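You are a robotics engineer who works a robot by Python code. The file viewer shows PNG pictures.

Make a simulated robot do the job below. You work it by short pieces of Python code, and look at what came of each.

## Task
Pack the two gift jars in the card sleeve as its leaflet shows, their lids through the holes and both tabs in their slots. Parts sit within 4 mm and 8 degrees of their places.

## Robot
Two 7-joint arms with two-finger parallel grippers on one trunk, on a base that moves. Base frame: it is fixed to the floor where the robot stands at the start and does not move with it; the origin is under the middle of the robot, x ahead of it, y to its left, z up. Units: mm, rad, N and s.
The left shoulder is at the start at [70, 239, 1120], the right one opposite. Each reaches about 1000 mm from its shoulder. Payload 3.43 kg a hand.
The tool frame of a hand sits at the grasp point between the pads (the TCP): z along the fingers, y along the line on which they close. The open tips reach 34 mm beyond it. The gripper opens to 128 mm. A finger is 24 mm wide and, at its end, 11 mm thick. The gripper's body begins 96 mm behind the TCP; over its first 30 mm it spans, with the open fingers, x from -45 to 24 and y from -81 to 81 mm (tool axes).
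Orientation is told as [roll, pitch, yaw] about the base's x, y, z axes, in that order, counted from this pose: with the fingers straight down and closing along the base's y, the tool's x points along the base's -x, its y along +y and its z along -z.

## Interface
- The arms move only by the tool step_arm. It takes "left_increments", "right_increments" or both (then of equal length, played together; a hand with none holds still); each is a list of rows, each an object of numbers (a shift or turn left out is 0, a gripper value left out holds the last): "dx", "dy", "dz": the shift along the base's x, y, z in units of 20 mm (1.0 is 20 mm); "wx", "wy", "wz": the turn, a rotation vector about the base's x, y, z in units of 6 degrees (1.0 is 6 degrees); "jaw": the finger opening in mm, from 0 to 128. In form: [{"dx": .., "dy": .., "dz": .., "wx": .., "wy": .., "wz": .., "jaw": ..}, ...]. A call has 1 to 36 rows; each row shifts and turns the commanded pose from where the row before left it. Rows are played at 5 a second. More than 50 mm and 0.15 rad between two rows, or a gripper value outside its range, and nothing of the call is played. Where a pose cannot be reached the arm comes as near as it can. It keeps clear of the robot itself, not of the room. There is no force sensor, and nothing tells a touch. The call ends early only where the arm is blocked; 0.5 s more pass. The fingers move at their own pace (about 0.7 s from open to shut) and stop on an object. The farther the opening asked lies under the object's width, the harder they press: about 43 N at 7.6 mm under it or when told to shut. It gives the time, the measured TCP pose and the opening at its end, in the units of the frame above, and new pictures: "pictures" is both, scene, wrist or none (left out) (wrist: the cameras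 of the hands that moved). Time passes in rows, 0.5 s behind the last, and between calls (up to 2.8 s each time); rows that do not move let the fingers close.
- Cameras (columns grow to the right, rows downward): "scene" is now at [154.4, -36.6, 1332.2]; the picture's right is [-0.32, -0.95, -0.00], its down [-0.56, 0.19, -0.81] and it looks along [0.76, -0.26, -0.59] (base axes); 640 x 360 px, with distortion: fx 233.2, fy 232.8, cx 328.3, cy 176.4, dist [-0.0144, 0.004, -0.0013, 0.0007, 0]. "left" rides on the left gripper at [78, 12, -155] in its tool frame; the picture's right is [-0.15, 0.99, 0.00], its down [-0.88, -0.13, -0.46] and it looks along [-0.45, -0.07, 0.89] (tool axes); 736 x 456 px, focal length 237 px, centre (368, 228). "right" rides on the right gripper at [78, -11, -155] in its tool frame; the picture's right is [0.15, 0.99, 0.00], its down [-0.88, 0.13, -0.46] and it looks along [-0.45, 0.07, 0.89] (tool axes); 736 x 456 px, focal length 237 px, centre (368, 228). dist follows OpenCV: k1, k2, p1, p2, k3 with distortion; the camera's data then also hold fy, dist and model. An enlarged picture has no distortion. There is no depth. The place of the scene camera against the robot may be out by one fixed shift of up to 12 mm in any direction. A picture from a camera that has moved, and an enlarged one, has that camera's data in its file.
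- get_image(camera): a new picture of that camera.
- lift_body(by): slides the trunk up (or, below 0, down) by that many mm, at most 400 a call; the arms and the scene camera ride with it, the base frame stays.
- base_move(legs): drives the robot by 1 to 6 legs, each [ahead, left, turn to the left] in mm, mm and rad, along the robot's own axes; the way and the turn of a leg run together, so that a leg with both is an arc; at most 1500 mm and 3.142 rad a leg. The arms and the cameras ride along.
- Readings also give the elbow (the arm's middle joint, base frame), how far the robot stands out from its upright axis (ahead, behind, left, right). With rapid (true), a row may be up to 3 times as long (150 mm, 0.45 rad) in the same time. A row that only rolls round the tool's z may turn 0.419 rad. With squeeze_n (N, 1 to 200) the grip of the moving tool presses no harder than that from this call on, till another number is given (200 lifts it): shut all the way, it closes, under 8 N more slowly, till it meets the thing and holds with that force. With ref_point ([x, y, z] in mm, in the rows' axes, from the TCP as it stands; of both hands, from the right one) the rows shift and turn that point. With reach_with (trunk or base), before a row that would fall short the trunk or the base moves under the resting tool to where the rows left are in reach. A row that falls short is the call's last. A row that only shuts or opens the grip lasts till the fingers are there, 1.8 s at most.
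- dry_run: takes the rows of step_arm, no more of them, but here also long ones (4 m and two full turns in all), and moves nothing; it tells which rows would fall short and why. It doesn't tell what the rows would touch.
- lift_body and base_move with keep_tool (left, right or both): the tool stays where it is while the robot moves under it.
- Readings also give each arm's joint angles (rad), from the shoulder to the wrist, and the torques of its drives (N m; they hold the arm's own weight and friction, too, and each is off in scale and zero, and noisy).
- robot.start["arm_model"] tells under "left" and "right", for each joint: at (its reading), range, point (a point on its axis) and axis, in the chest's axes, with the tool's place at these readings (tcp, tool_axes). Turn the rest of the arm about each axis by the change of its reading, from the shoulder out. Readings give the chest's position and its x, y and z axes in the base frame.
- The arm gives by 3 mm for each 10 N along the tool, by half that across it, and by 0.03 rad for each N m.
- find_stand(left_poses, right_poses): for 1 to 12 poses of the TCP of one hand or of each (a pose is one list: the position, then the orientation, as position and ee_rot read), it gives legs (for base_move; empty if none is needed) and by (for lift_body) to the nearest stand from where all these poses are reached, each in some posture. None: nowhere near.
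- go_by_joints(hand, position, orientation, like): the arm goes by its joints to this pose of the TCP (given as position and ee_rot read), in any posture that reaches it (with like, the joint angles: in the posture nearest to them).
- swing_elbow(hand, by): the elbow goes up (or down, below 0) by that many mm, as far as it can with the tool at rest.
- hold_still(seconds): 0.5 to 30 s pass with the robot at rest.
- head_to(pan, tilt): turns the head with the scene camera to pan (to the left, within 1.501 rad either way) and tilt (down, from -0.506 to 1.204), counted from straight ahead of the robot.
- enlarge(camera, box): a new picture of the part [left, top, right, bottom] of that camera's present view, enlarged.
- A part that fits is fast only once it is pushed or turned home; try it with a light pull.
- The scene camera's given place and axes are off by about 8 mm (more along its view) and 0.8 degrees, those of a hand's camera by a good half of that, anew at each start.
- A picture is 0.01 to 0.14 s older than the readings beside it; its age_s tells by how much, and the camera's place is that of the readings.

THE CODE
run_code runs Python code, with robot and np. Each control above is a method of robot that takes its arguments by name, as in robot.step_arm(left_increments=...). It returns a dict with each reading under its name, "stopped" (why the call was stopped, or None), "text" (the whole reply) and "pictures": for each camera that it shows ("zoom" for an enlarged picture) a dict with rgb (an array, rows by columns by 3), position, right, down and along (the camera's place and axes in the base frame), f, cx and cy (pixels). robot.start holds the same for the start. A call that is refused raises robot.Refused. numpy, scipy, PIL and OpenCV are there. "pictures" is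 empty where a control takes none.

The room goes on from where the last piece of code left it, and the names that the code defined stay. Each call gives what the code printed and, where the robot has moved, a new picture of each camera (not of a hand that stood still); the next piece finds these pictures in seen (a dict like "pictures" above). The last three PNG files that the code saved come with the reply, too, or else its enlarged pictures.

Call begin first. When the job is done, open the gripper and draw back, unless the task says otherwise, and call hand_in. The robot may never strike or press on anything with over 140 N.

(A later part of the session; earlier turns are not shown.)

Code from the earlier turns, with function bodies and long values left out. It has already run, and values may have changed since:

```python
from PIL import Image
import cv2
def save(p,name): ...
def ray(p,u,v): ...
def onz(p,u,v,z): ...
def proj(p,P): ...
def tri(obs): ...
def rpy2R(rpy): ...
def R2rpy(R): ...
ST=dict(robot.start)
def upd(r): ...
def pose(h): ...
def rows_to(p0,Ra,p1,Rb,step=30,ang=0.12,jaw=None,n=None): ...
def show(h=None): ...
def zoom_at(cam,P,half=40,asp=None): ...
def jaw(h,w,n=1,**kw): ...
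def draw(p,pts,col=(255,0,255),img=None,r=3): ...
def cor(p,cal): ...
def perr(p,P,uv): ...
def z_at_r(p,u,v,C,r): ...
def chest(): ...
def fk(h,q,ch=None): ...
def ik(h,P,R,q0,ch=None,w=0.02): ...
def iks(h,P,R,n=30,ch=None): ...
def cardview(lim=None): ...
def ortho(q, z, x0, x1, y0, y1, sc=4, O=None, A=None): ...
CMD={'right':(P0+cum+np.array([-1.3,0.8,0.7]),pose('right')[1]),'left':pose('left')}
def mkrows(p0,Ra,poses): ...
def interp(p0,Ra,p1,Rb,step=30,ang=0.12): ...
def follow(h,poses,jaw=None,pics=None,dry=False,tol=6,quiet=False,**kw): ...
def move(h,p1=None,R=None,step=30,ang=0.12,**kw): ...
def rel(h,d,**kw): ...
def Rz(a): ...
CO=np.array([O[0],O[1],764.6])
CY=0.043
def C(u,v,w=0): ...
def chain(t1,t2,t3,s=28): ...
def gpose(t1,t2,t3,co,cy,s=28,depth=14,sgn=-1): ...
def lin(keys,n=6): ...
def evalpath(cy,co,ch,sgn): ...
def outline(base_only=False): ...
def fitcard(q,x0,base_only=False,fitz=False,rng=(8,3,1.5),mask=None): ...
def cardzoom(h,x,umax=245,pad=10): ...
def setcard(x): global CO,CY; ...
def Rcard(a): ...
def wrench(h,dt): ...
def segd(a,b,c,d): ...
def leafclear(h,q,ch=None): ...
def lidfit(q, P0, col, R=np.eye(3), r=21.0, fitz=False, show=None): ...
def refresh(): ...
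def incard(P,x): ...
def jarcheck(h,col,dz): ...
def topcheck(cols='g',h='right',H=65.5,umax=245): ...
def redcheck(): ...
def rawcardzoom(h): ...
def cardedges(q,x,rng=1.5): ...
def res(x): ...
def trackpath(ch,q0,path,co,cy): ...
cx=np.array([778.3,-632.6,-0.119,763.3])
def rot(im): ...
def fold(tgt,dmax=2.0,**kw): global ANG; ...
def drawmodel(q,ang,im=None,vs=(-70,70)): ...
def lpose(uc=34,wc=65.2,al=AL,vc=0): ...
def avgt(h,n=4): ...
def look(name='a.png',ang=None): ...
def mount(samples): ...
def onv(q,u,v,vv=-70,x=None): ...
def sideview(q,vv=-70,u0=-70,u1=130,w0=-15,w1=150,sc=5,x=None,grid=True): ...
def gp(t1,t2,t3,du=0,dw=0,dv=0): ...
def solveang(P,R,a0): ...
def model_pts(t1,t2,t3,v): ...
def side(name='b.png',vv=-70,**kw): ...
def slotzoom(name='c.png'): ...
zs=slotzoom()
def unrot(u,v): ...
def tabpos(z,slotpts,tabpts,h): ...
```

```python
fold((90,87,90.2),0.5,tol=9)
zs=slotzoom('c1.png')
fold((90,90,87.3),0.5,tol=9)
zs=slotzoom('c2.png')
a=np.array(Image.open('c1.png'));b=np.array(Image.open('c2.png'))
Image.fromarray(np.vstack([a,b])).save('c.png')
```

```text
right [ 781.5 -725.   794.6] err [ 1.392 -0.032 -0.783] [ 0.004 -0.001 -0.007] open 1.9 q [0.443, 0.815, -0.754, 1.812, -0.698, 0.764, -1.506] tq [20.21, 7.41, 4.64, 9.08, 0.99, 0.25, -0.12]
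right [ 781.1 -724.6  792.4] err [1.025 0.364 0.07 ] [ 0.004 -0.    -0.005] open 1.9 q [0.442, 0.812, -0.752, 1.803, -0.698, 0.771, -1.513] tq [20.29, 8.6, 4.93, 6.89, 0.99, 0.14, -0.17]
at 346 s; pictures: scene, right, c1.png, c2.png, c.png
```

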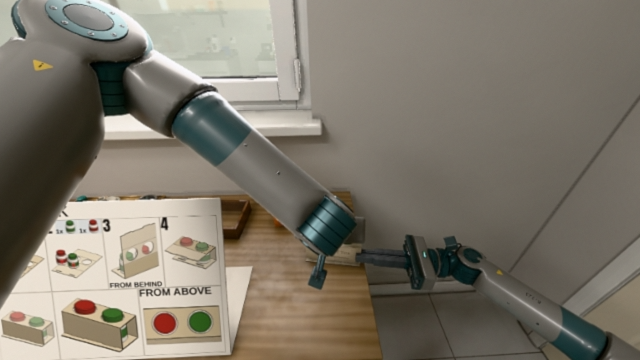

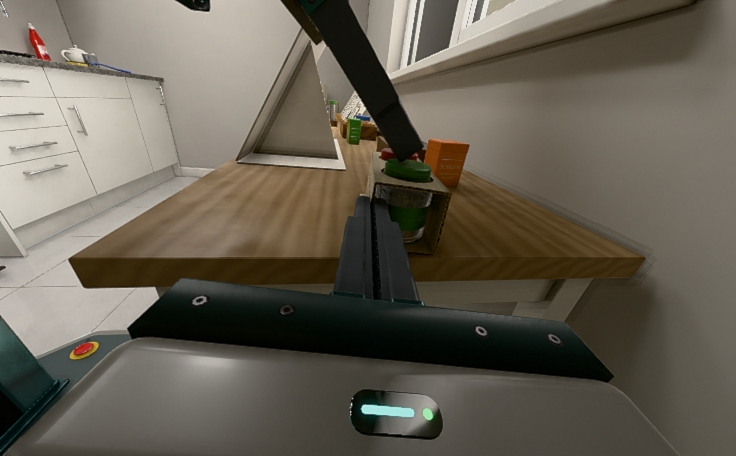

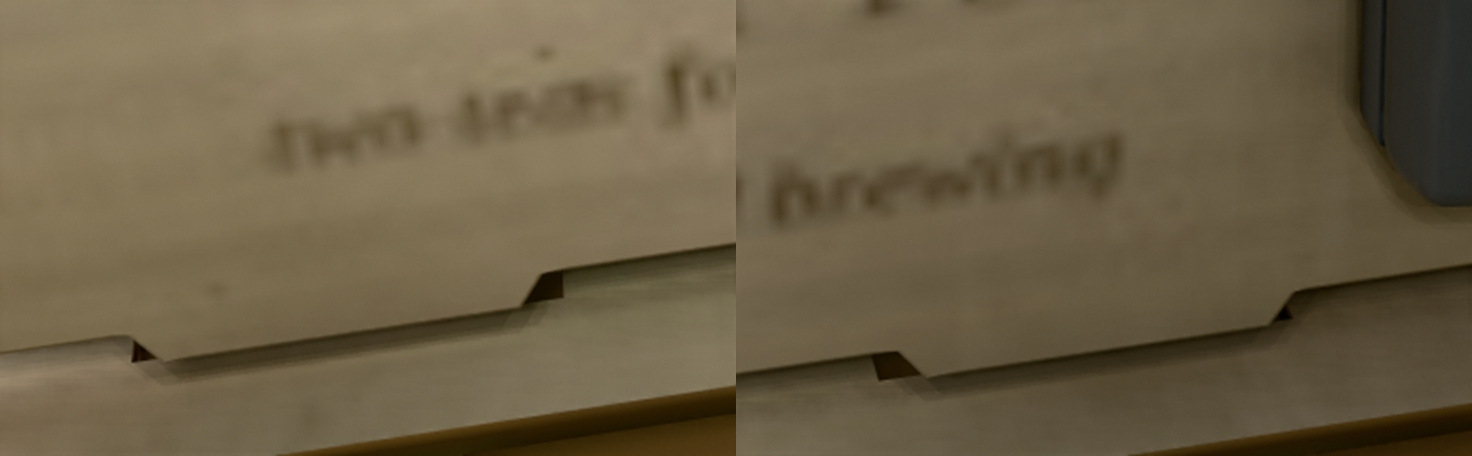

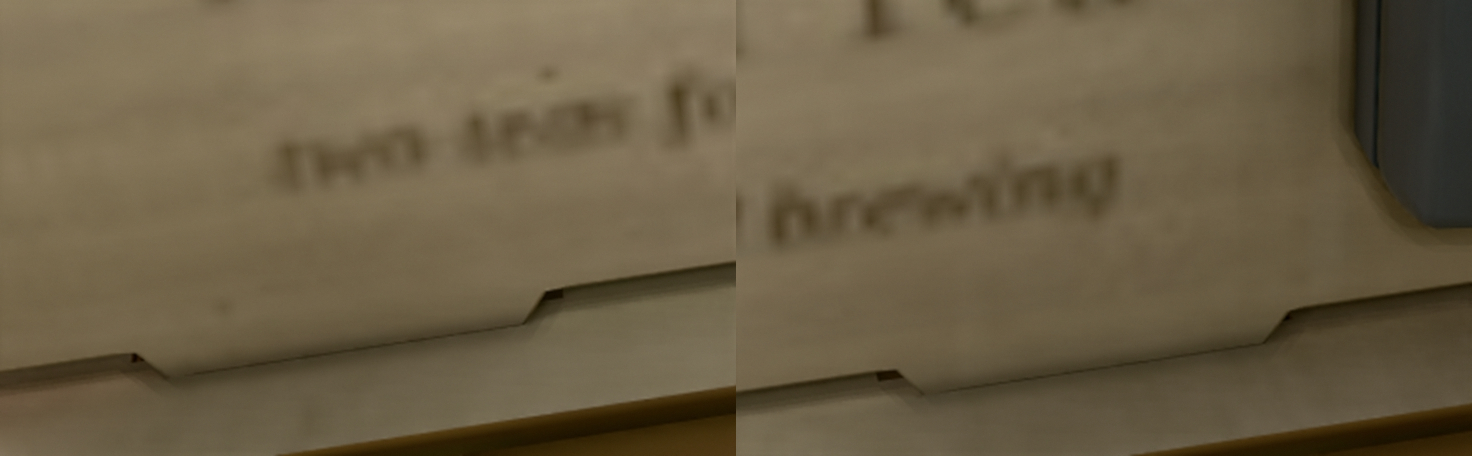

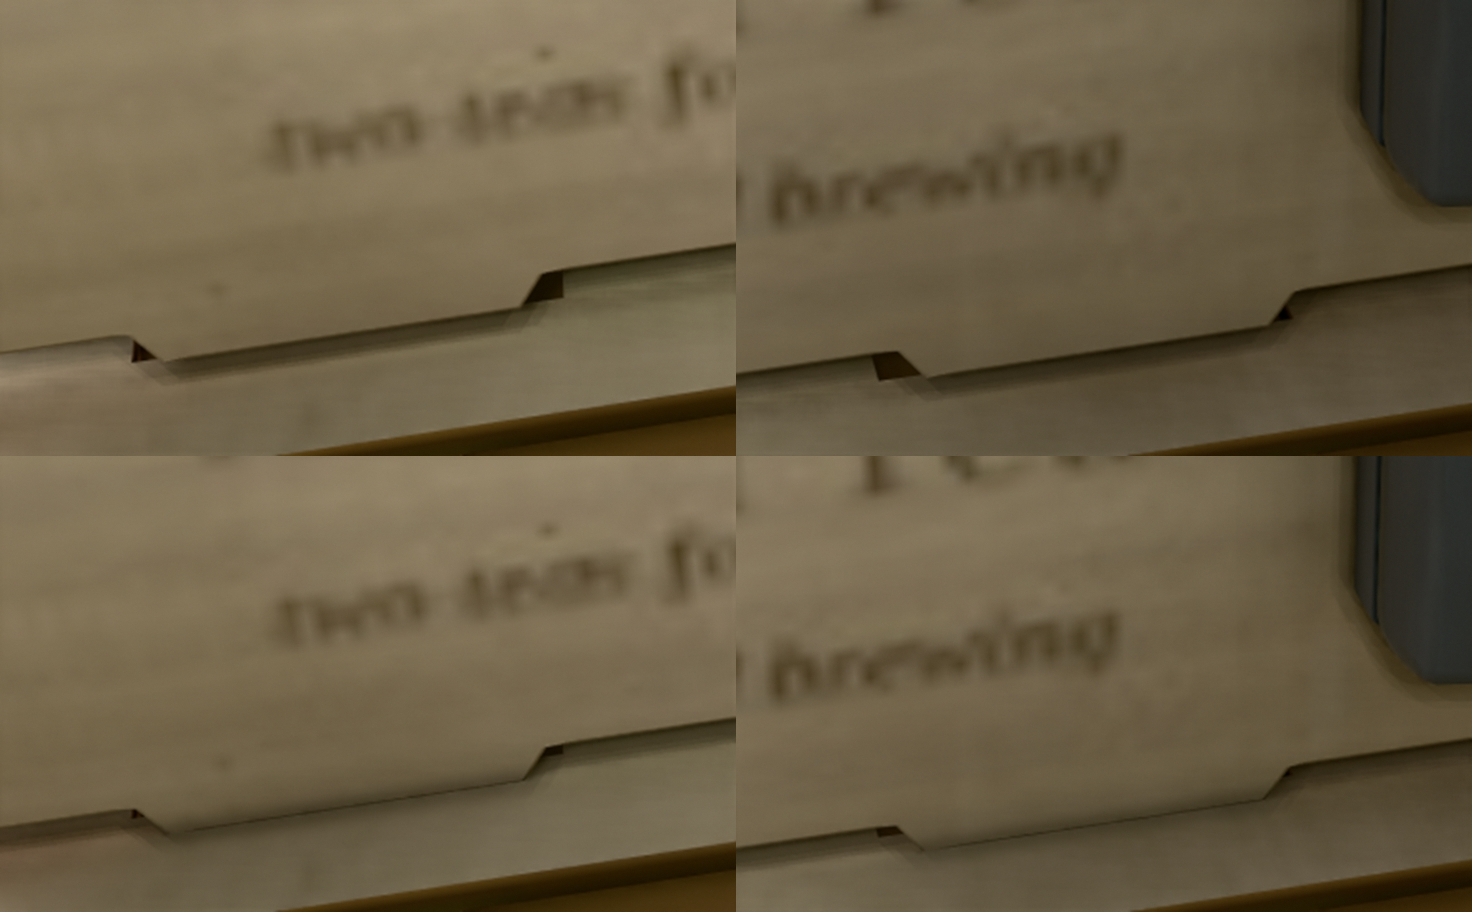

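```python
for h in (0,0.7):
    tabpos(zs[1],[(132,362),(563,297)],[(169,377),(524,323)],h)
    tabpos(zs[0],[(877-736,381),(1293-736,319)],[(925-736,393),(1264-736,343)],h)
fold((90,89,88.3),0.5,tol=9,quiet=True)
fold((90,89,91.5),0.5,tol=9)
zs=slotzoom('c.png')
```

```text
slot front [[12.4, 53.9], [12.4, 22.4]] tab outer [[10.7, 51.1], [10.7, 25.4]] tab outer - slot front -1.69 dv 0.06
slot front [[12.3, -21.0], [12.2, -52.8]] tab outer [[10.7, -24.2], [10.6, -49.9]] tab outer - slot front -1.66 dv -0.15
slot front [[12.4, 53.9], [12.4, 22.4]] tab outer [[10.1, 50.9], [10.1, 25.3]] tab outer - slot front -2.27 dv -0.05
slot front [[12.3, -21.0], [12.2, -52.8]] tab outer [[10.1, -24.0], [10.0, -49.7]] tab outer - slot front -2.24 dv 0.05
right [ 783.  -725.1  794.7] err [1.419 0.044 1.381] [ 0.004 -0.004 -0.002] open 1.8 q [0.44, 0.803, -0.738, 1.798, -0.712, 0.784, -1.557] tq [19.71, 6.8, 4.64, 9.26, 0.94, 0.24, -0.23]
at 349 s; pictures: scene, right, c.png
```

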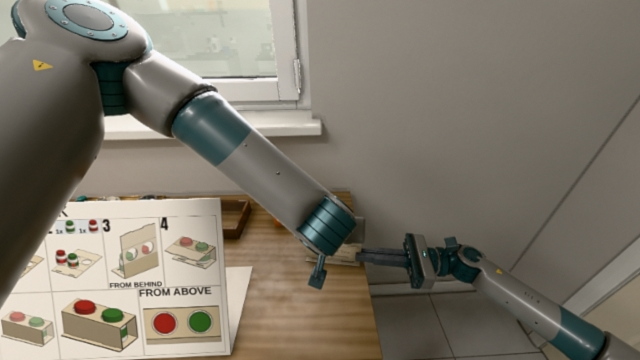

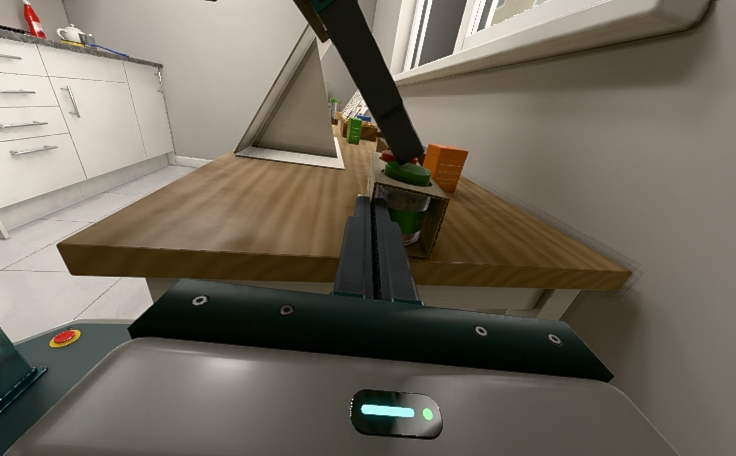

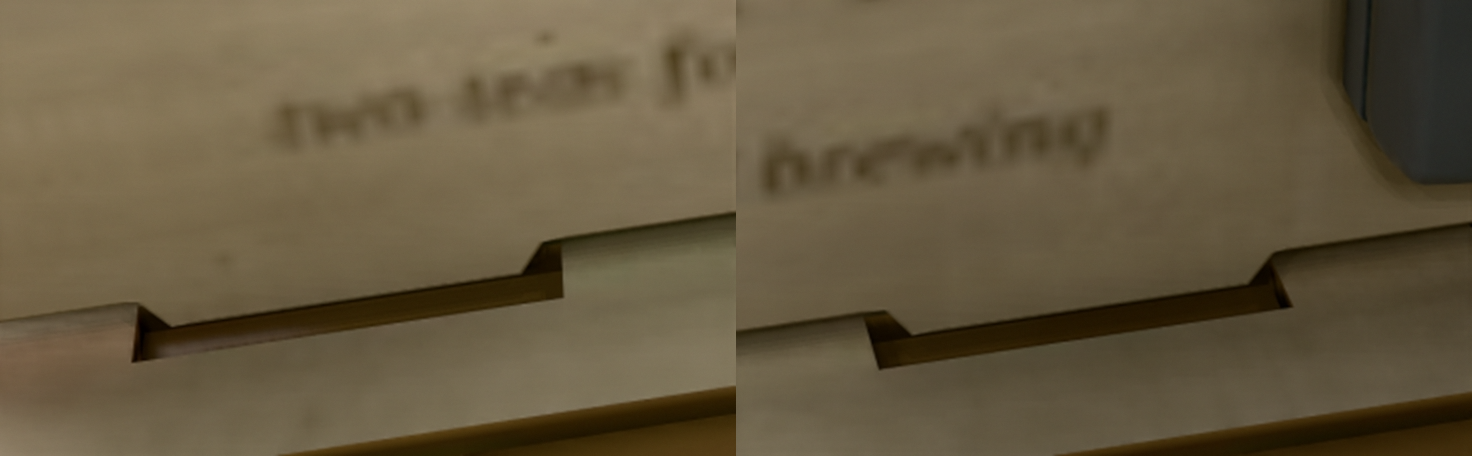

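```python
for h in (1.5,2.5):
    tabpos(zs[1],[(132,362),(563,297)],[(171,327),(522,274)],h)
fold((90,92,88.6),0.5,tol=9)
zs=slotzoom('c.png')
```

```text
slot front [[12.5, 53.9], [12.5, 22.4]] tab outer [[13.7, 50.9], [13.7, 25.2]] tab outer - slot front 1.19 dv -0.08
slot front [[12.5, 53.9], [12.5, 22.4]] tab outer [[12.8, 50.7], [12.8, 25.2]] tab outer - slot front 0.33 dv -0.23
right [ 781.8 -725.5  791.9] err [ 0.146 -0.347  1.633] [ 0.004 -0.002 -0.002] open 1.8 q [0.435, 0.801, -0.737, 1.794, -0.712, 0.787, -1.566] tq [18.23, 7.42, 3.95, 7.31, 0.3, 0.29, -0.09]
at 350 s; pictures: scene, c.png
```

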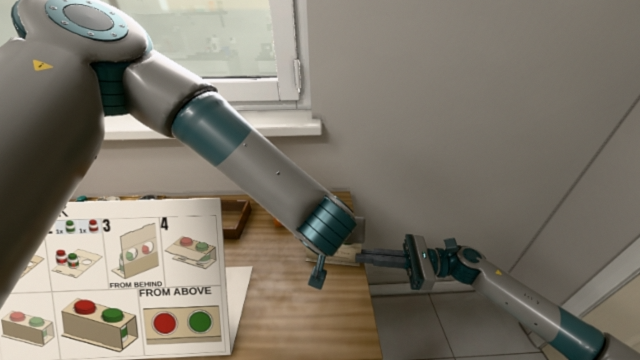

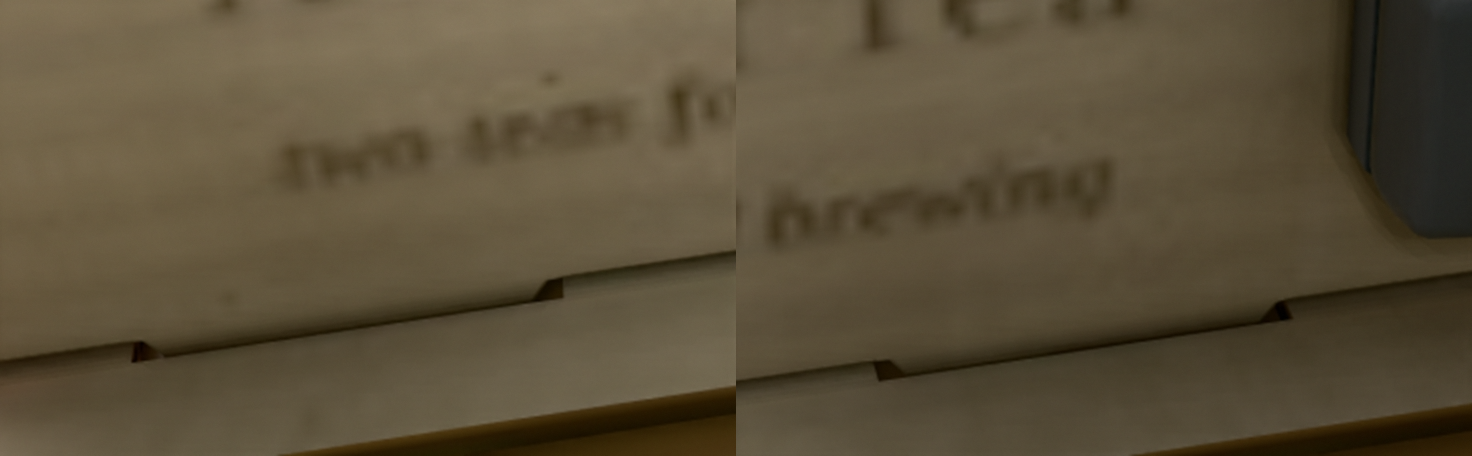

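```python
ims=[]
for k in range(3):
    rel('right',[0,0,-1.6],step=0.8,tol=12)
    zs=slotzoom('c1.png'); ims.append(np.array(Image.open('c1.png'))[180:])
Image.fromarray(np.vstack(ims)).save('c.png')
```

```text
right [ 781.6 -725.5  791.4] err [-0.054 -0.347  2.733] [ 0.004 -0.008 -0.001] open 1.8 q [0.433, 0.799, -0.735, 1.792, -0.712, 0.789, -1.571] tq [19.12, 7.47, 2.36, 6.24, 0.21, -0.06, -0.04]
right [ 781.2 -723.9  791.1] err [-0.454  1.253  4.033] [ 0.004 -0.012  0.001] open 1.8 q [0.433, 0.798, -0.735, 1.791, -0.714, 0.792, -1.576] tq [16.02, 7.62, 2.84, 5.35, -0.12, -0.28, 0.15]
right [ 781.1 -723.9  790.8] err [-0.554  1.253  5.333] [ 0.004 -0.014  0.003] open 1.8 q [0.431, 0.796, -0.733, 1.789, -0.712, 0.794, -1.58] tq [13.56, 8.14, 2.13, 2.4, -0.88, -0.13, 0.09]
at 352 s; pictures: scene, right, c1.png, c.png
```

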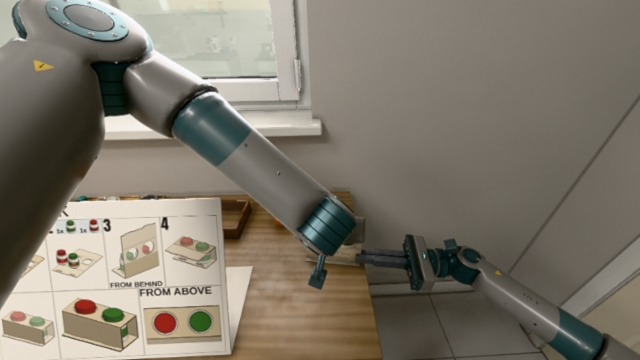

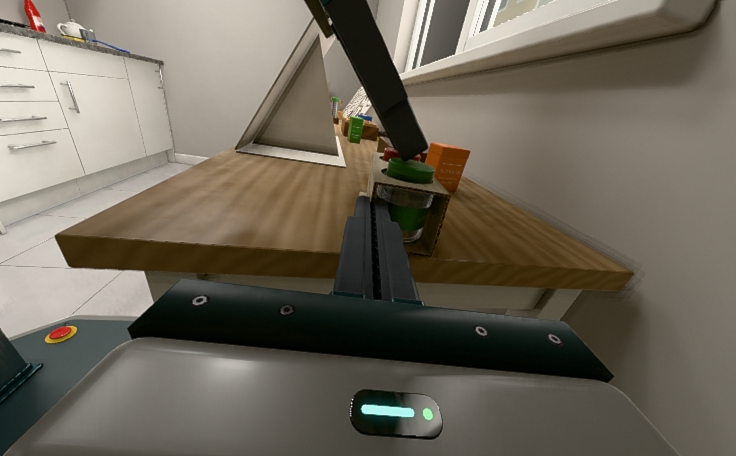

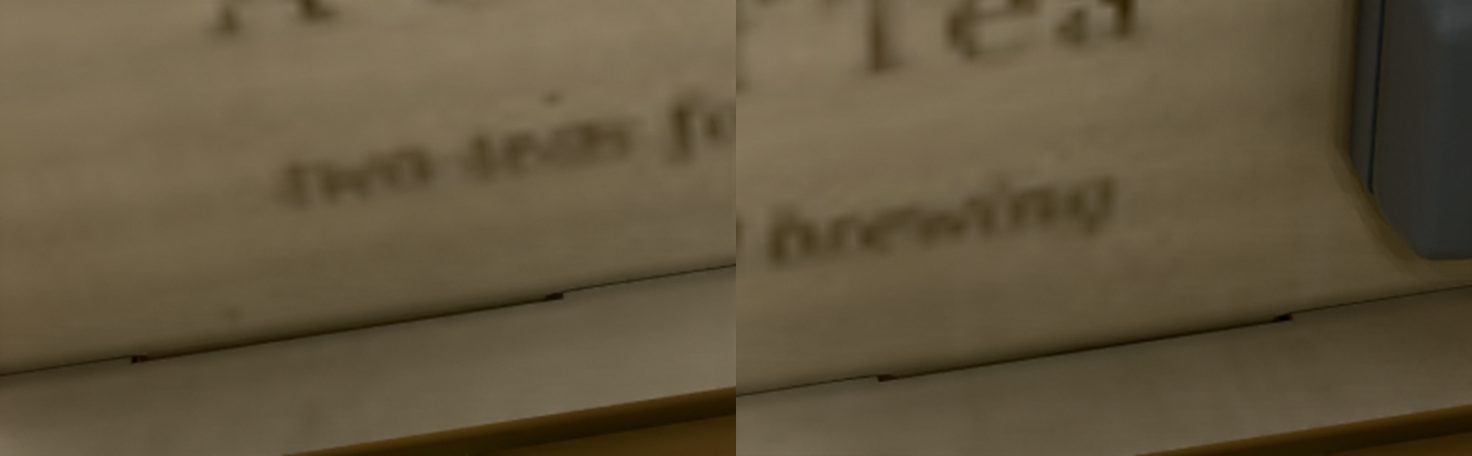

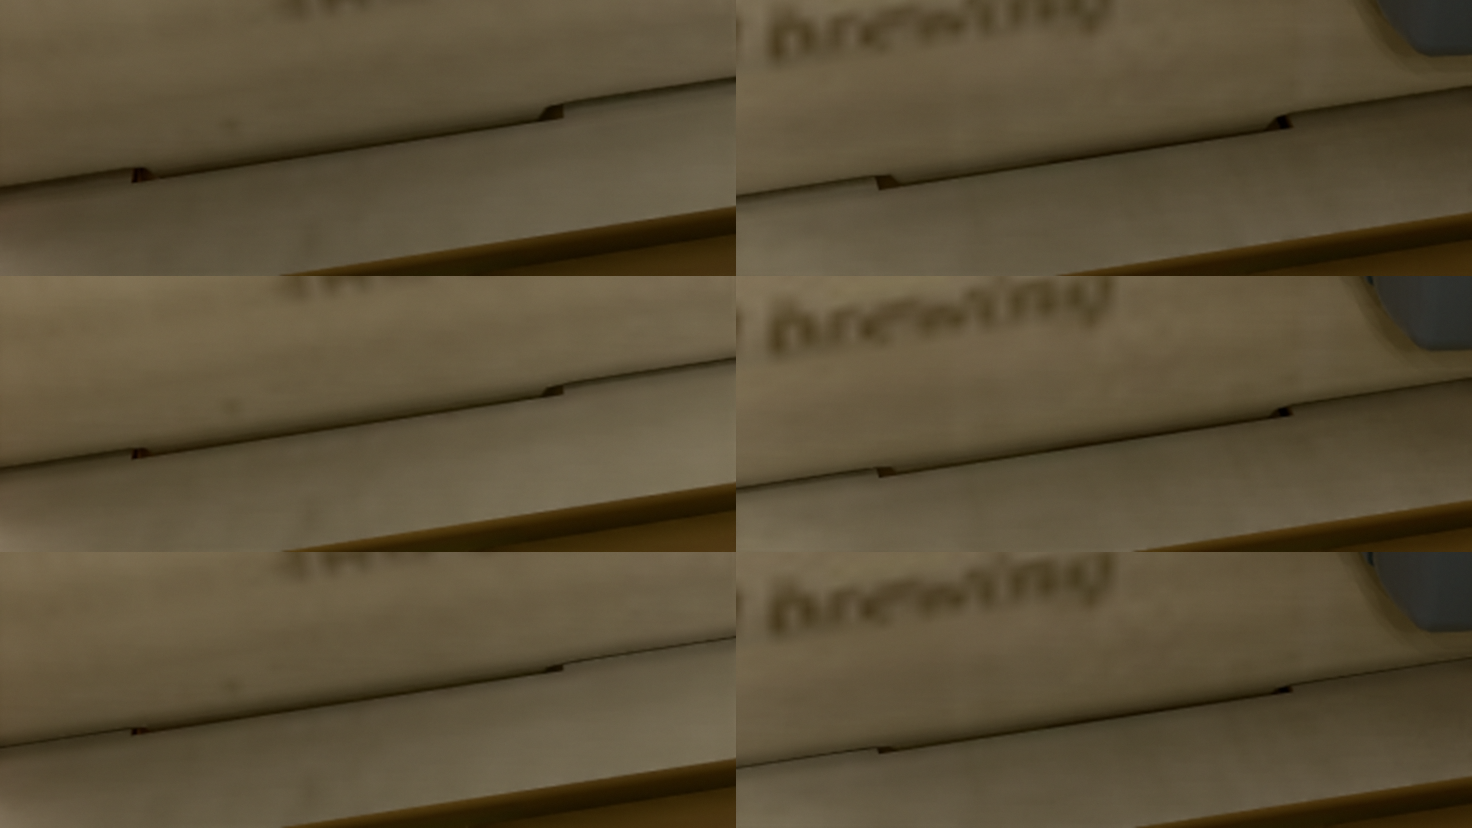

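```python
ims=[]
def snap():
    zs=slotzoom('c1.png'); ims.append(np.array(Image.open('c1.png'))[200:])
rel('right',[0,0,-2.0],step=0.7,tol=14); refresh(); snap()
rel('right',[0,0,6.0],step=1.0,tol=14); snap()
rel('right',[0,0,2.0],step=0.7,tol=14); snap()
rel('right',[0,0,1.5],step=0.7,tol=14); snap()
Image.fromarray(np.vstack(ims)).save('c.png')
print(avgt('right',3))
```

```text
right [ 781.1 -723.9  790.6] err [-0.554  1.253  7.133] [ 0.009 -0.015 -0.   ] open 1.8 q [0.428, 0.794, -0.73, 1.785, -0.71, 0.798, -1.585] tq [12.56, 8.23, 0.54, 1.65, -1.5, -0.2, 0.11]
right [ 781.4 -724.6  790. ] err [-0.254  0.553  0.533] [ 0.013 -0.013  0.004] open 1.8 q [0.426, 0.792, -0.728, 1.787, -0.707, 0.798, -1.583] tq [20.29, 8.25, 3.67, 8.21, 0.37, -0.29, 0.06]
right [ 781.1 -724.5  790.6] err [-0.554  0.653 -0.867] [ 0.013 -0.002  0.001] open 1.8 q [0.428, 0.794, -0.73, 1.789, -0.707, 0.794, -1.573] tq [21.92, 8.32, 4.61, 8.94, 0.76, -0.27, -0.05]
right [ 782.1 -724.2  793.6] err [0.446 0.953 0.633] [ 0.01  -0.001 -0.004] open 2.1 q [0.433, 0.801, -0.731, 1.799, -0.71, 0.784, -1.56] tq [22.21, 7.91, 3.65, 9.94, 0.62, 0.09, -0.13]
[21.283  8.337  4.25   9.637  0.647  0.237 -0.123]
at 358 s; pictures: scene, right, c1.png, c.png
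```

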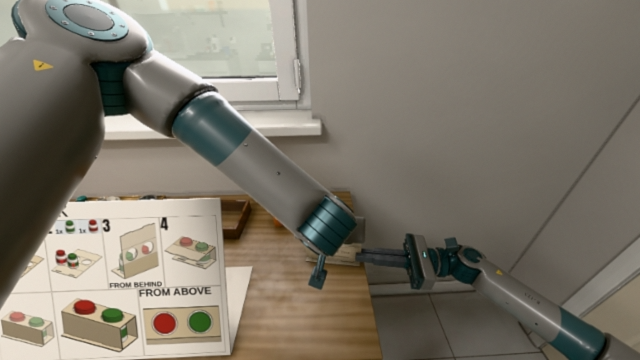

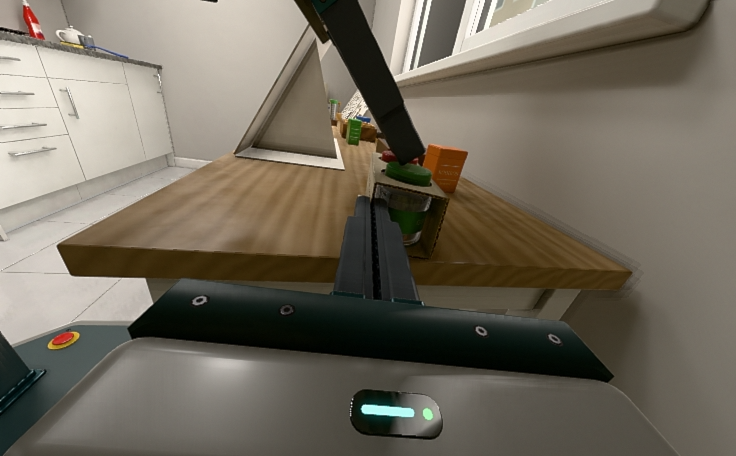

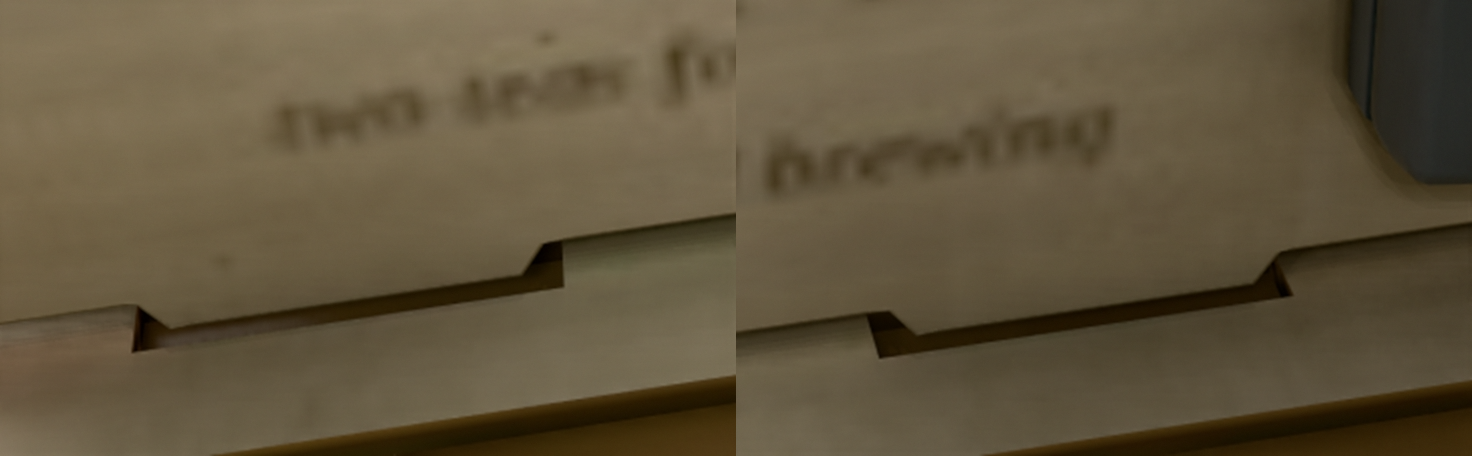

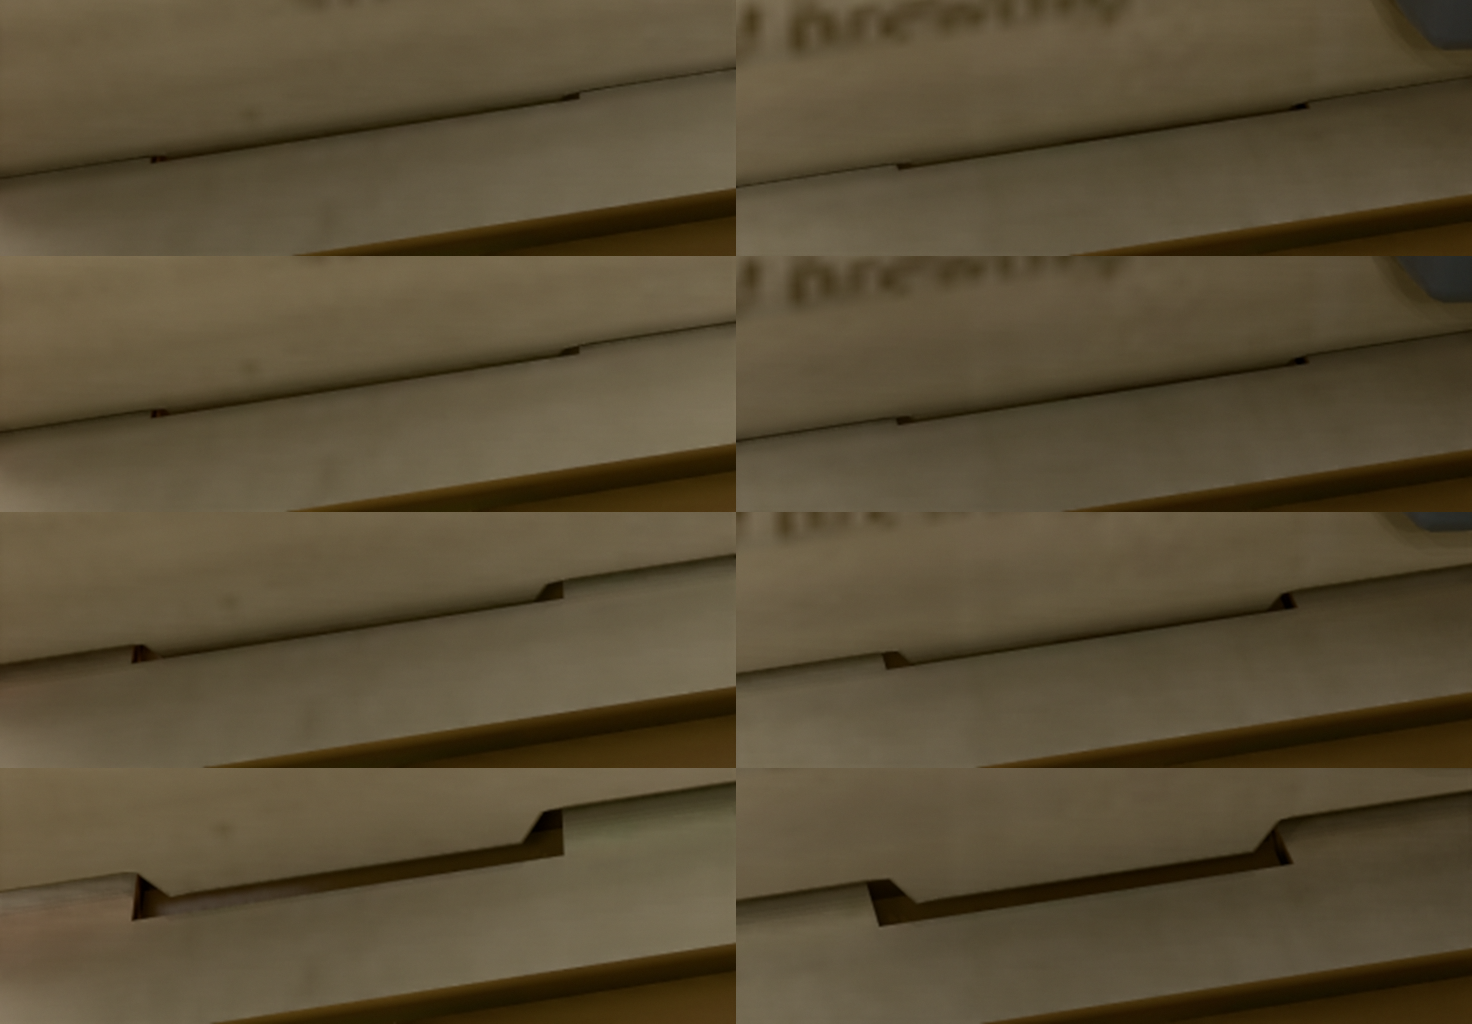

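```python
def gapmeas():
    p,z=zoom_at('left',C(13,38,3),20); return z
ims=[]; log=[]
def stepz(dz,n=2):
    rel('right',[0,0,dz],step=0.7,tol=20,quiet=True)
    t=avgt('right',n); P=pose('right')[0]
    log.append((CMD['right'][0][2],P[2],*t)); print(np.round(CMD['right'][0][2],1),P,t[:6],ST['left_position'],ST['left_joint torques'][0])
    z=robot.enlarge(camera='left',box=[376,88,440,116])['pictures']['zoom']; ims.append(cv2.resize(rot(rot(z['rgb'])),None,fx=0.66,fy=0.66))
for dz in [-1.5,-1.5,-1.5,-1.5,-1.5,-2,-2,-2,-2]:
    stepz(dz)
Image.fromarray(np.vstack([np.hstack(ims[i:i+3]) for i in (0,3,6)])).save('c.png')
```

```text
791.5 [ 782.2 -725.5  792. ] [21.665  7.925  3.83   9.53   0.54   0.035] [802.6, -634.5, 864.4] 17.55
790.0 [ 781.9 -725.1  791.5] [18.51   8.095  3.23   8.11   0.26   0.235] [802.6, -634.5, 864.4] 17.49
788.5 [ 781.6 -724.6  791.9] [17.26   8.43   3.09   5.535 -0.29  -0.385] [802.6, -634.5, 864.4] 17.22
787.0 [ 781.5 -724.5  791.7] [17.11   8.305  2.5    5.59  -0.495 -0.38 ] [802.6, -634.5, 864.4] 17.36
785.5 [ 782.  -724.6  790.7] [14.65   8.965  1.72   3.155 -1.18  -0.39 ] [802.5, -634.5, 864.4] 17.24
783.5 [ 782.  -724.6  790.6] [12.965  8.845  0.435  2.29  -1.9   -0.33 ] [802.5, -634.5, 864.4] 16.83
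781.5 [ 782.  -724.6  790.4] [ 7.94   8.93  -1.5   -1.115 -3.275 -0.34 ] [802.5, -634.5, 864.4] 17.18
779.5 [ 781.7 -725.3  790.8] [ 5.915  9.425 -2.64  -2.96  -4.005 -0.435] [802.5, -634.5, 864.5] 17.52
777.5 [ 781.7 -725.3  790.4] [ 3.505 10.435 -3.215 -4.57  -4.94  -0.565] [802.5, -634.6, 864.5] 16.86
at 375 s; pictures: scene, right, c.png
```

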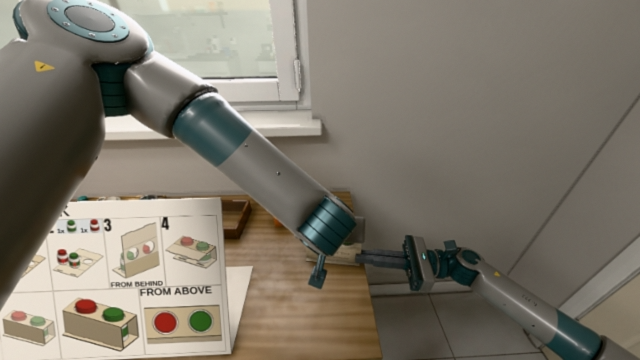

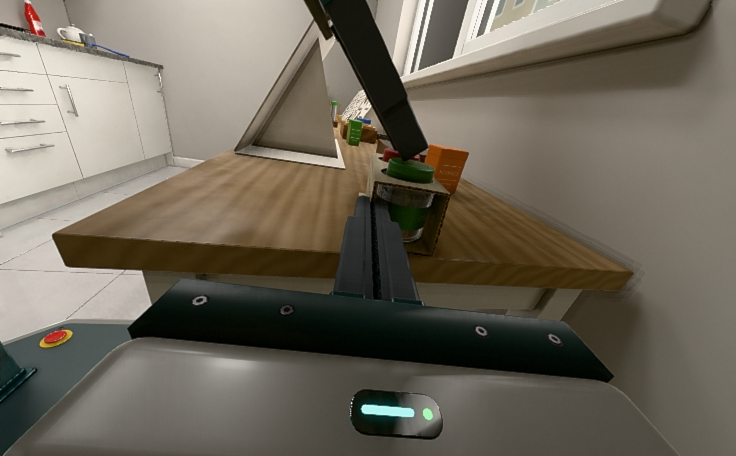

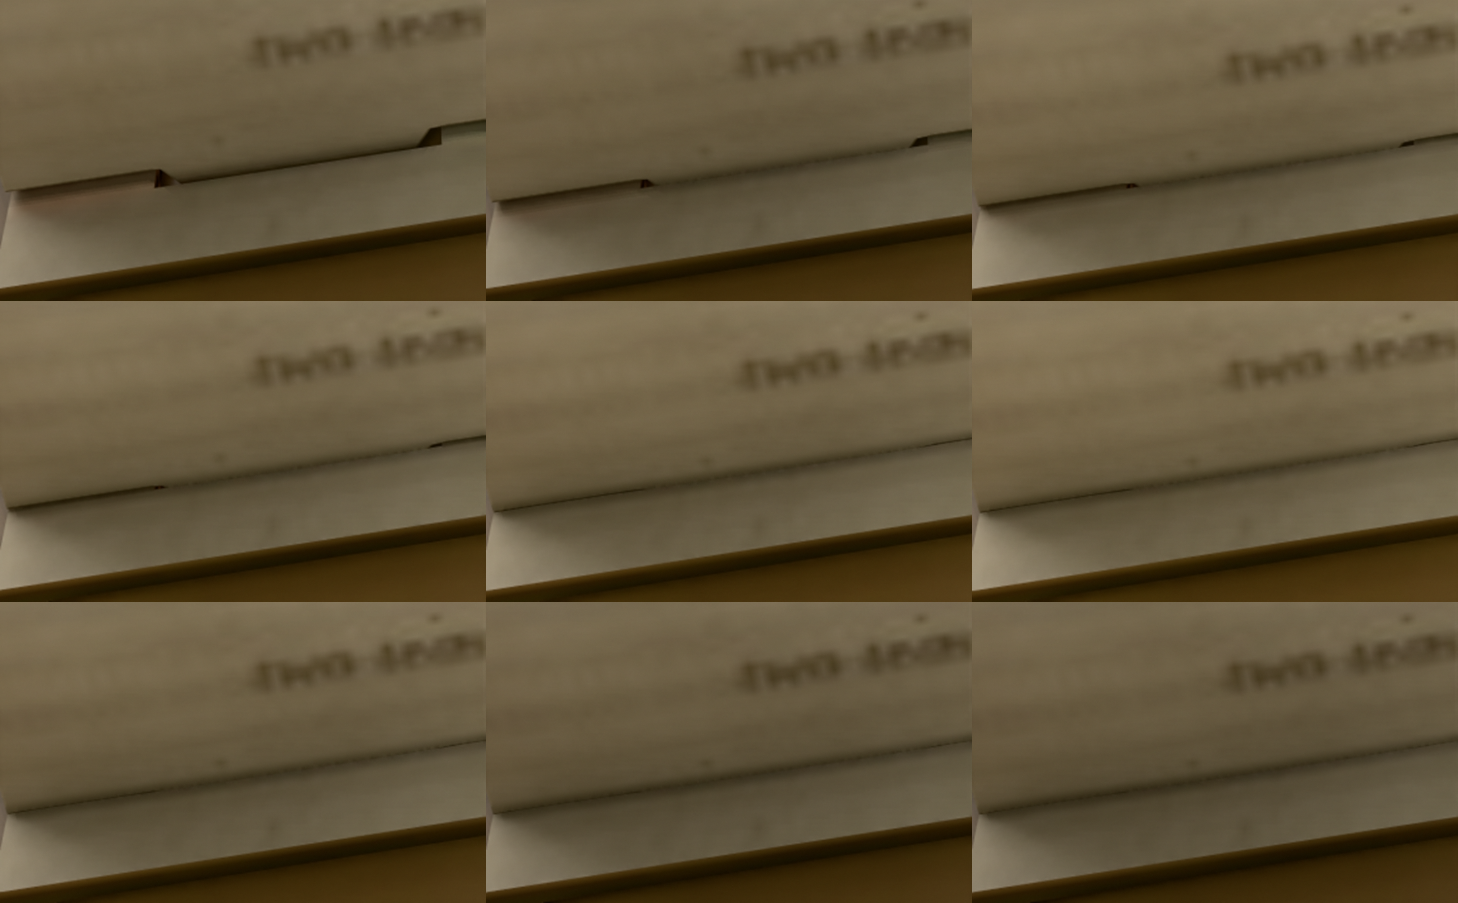

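```python
ims=[]
for dz in [6,3,2]:
    stepz(dz)
jaw('right',6,2); stepz(0)
upd(robot.hold_still(seconds=3)); stepz(0)
ims.append(ims[-1]*0)
Image.fromarray(np.vstack([np.hstack(ims[i:i+3]) for i in (0,3)])).save('c.png')
zr,zl=side(u0=-30,u1=100,w1=100,sc=7)
```

```text
783.5 [ 781.7 -725.3  790.6] [12.82  9.5   0.66  2.73 -2.19 -0.27] [802.6, -634.5, 864.4] 17.13
786.5 [ 781.7 -725.3  790.8] [17.225  8.335  2.07   7.1   -0.29   0.4  ] [802.6, -634.5, 864.4] 17.14
788.5 [ 781.2 -724.6  790.2] [18.565  8.77   3.07   9.555  0.245  0.555] [802.6, -634.5, 864.4] 16.83
right opening 6.0
788.5 [ 781.1 -724.6  790.9] [20.56   7.915  4.415  9.32   0.94   0.015] [802.6, -634.5, 864.4] 16.92
788.5 [ 781.1 -724.7  790.9] [21.2    7.83   4.335  9.085  0.985 -0.01 ] [802.6, -634.5, 864.4] 17.27
at 389 s; pictures: scene, right, c.png, a.png, b.png
```

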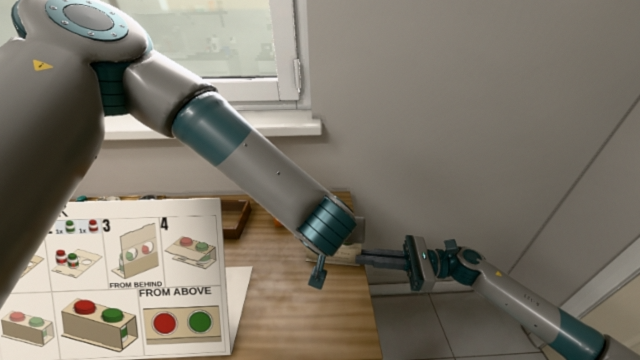

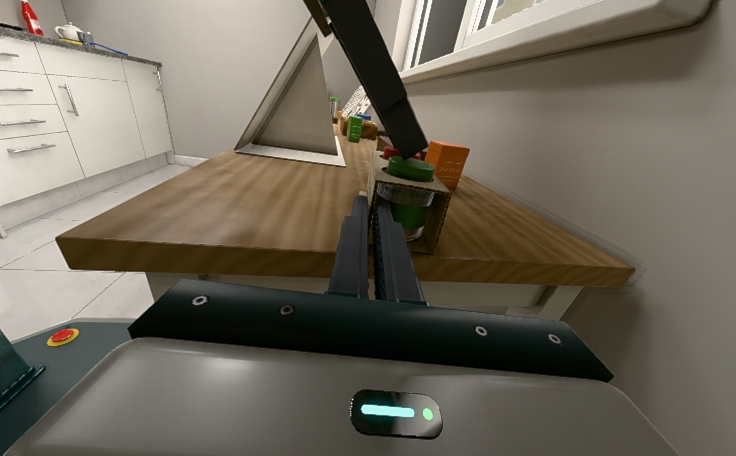

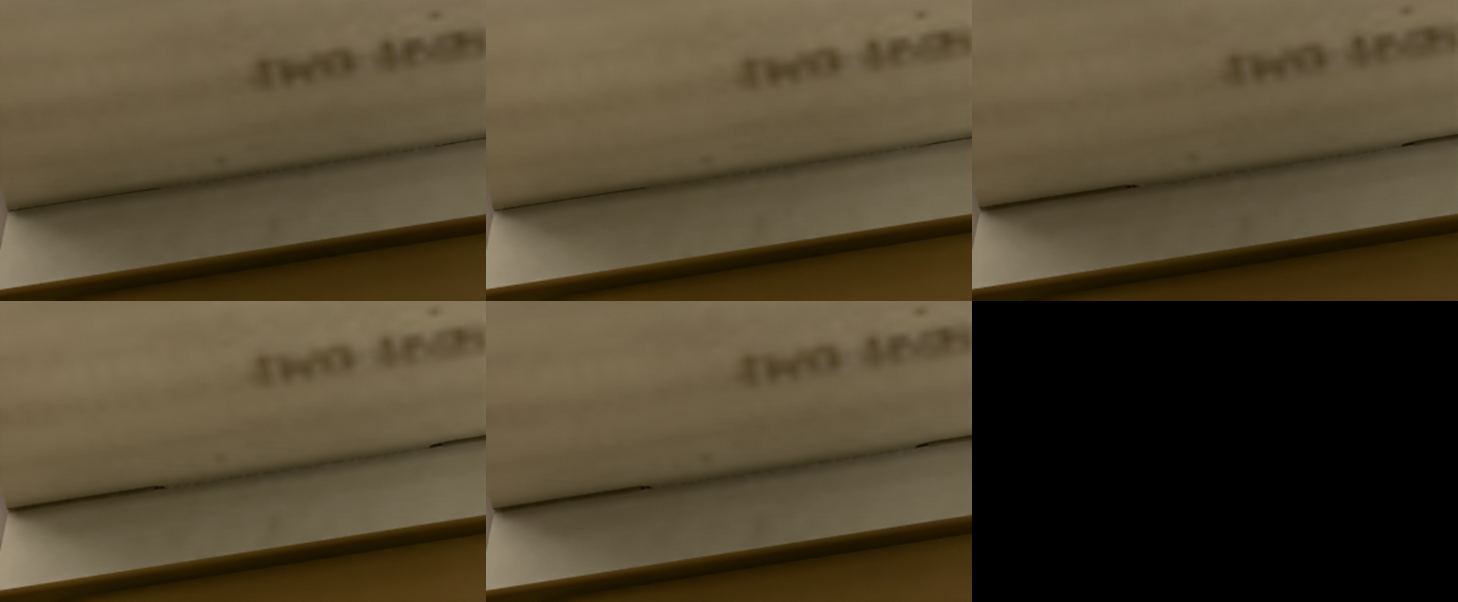

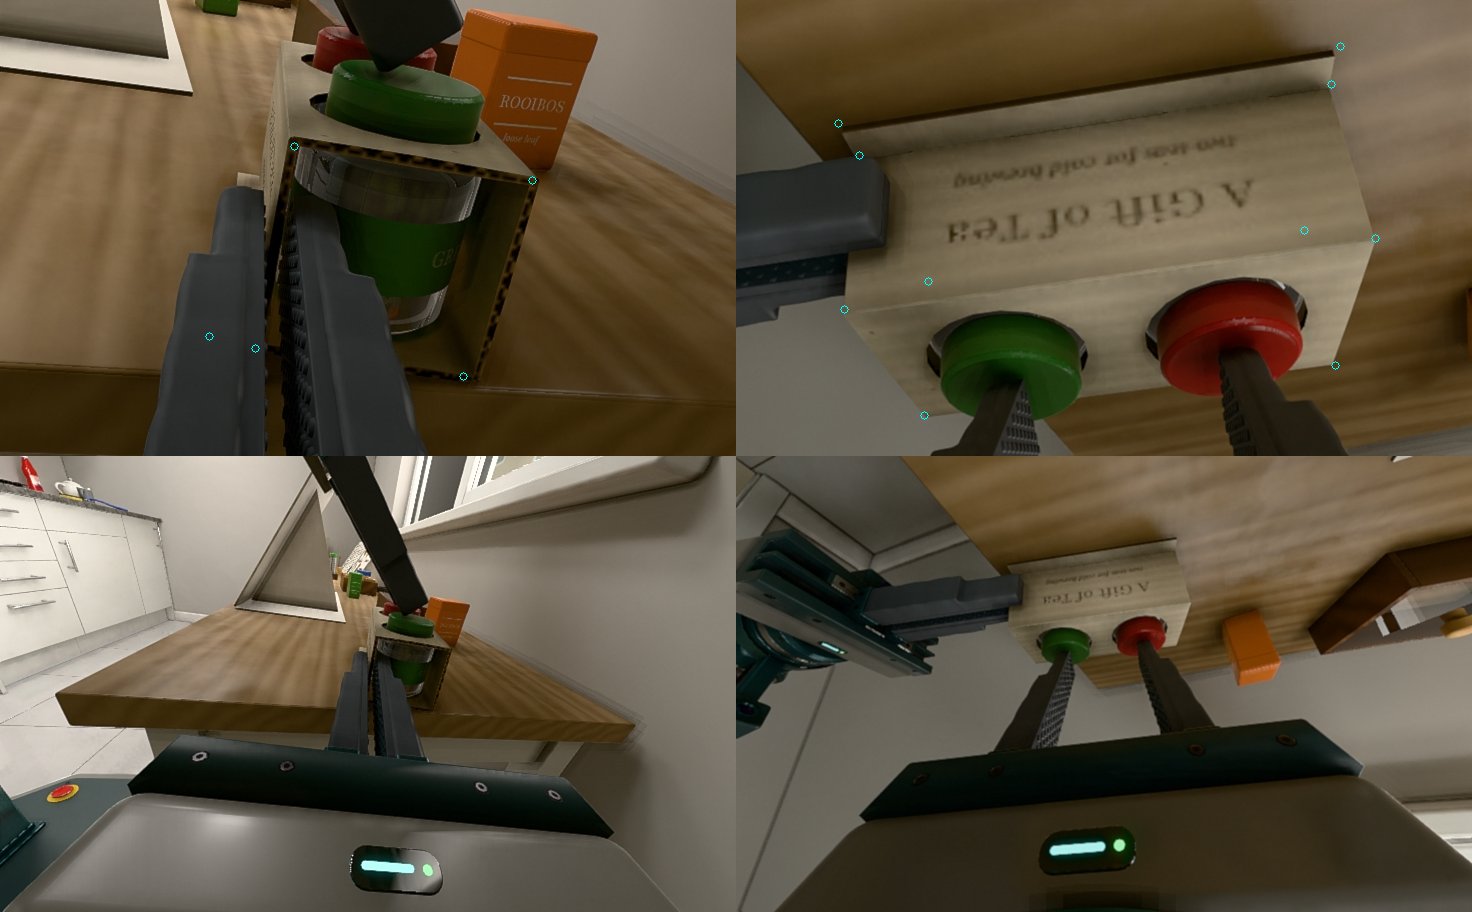

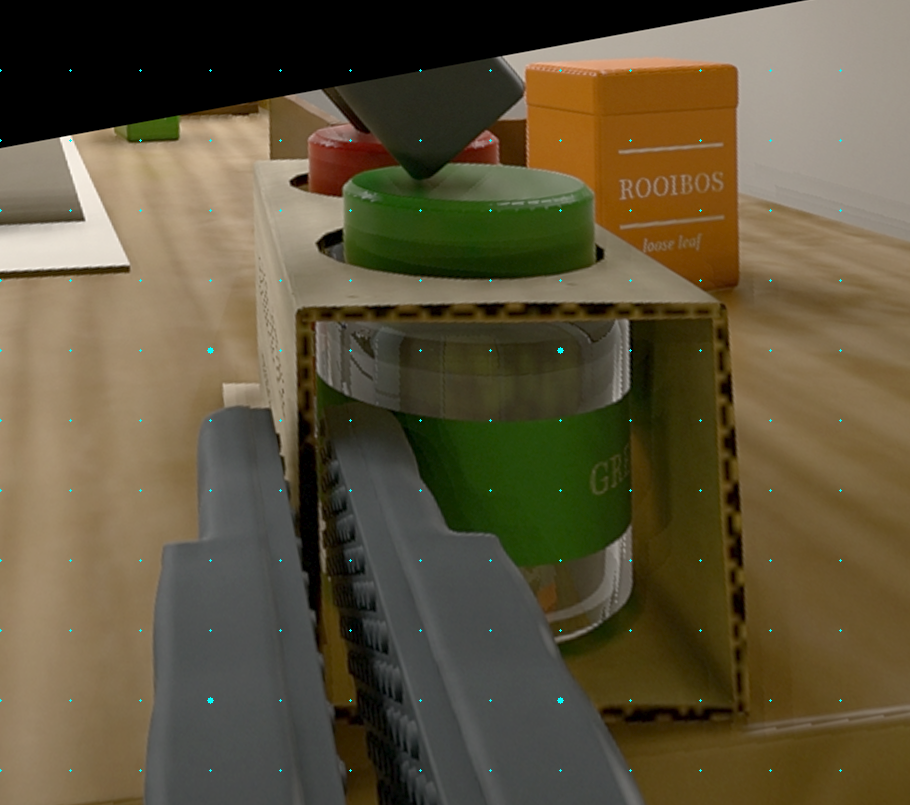

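```python
HOLD=(CMD['right'][0].copy(),CMD['right'][1].copy()); HM=pose('right')
rel('right',Rz(CY)@[0,-8,0],step=2,quiet=True)
rel('right',Rz(CY)@[0,-22,0],step=5)
def sidepose(u,w,phi,depth):
    d=np.array([np.cos(np.radians(phi)),np.sin(np.radians(phi))])
    x=-np.array([d[0],0,d[1]]); z=np.array([0,1.,0])
    return C(u,-70+depth-34,w),Rz(CY)@np.stack([x,np.cross(z,x),z],1)
move('right',*sidepose(-30,35,180,-20),step=10,ang=0.1)
refresh()
p,z=zoom_at('right',C(42,-70,28),62); zr=cor(z,'right')
Image.fromarray(sideview(zr,u0=-10,u1=95,w0=-12,w1=78,sc=10)).save('b.png')
zs=slotzoom('c.png')
```

```text
right [ 778.1 -753.2  789.1] err [0.007 1.741 0.633] [ 0.005 -0.004 -0.002] open 6.0 q [0.393, 0.836, -0.684, 1.778, -0.677, 0.843, -1.597] tq [18.68, 9.05, 5.14, 8.84, 1.05, 0.1, -0.09]
right [ 733.7 -750.3  799.1] err [-0.091  1.861  0.8  ] [ 0.    -0.001 -0.003] open 6.0 q [0.579, 1.033, -1.08, 1.93, -0.302, 0.642, -0.344] tq [19.85, 8.93, 4.92, 8.09, 0.72, 0.41, -0.11]
at 396 s; pictures: scene, right, b.png, c.png
```

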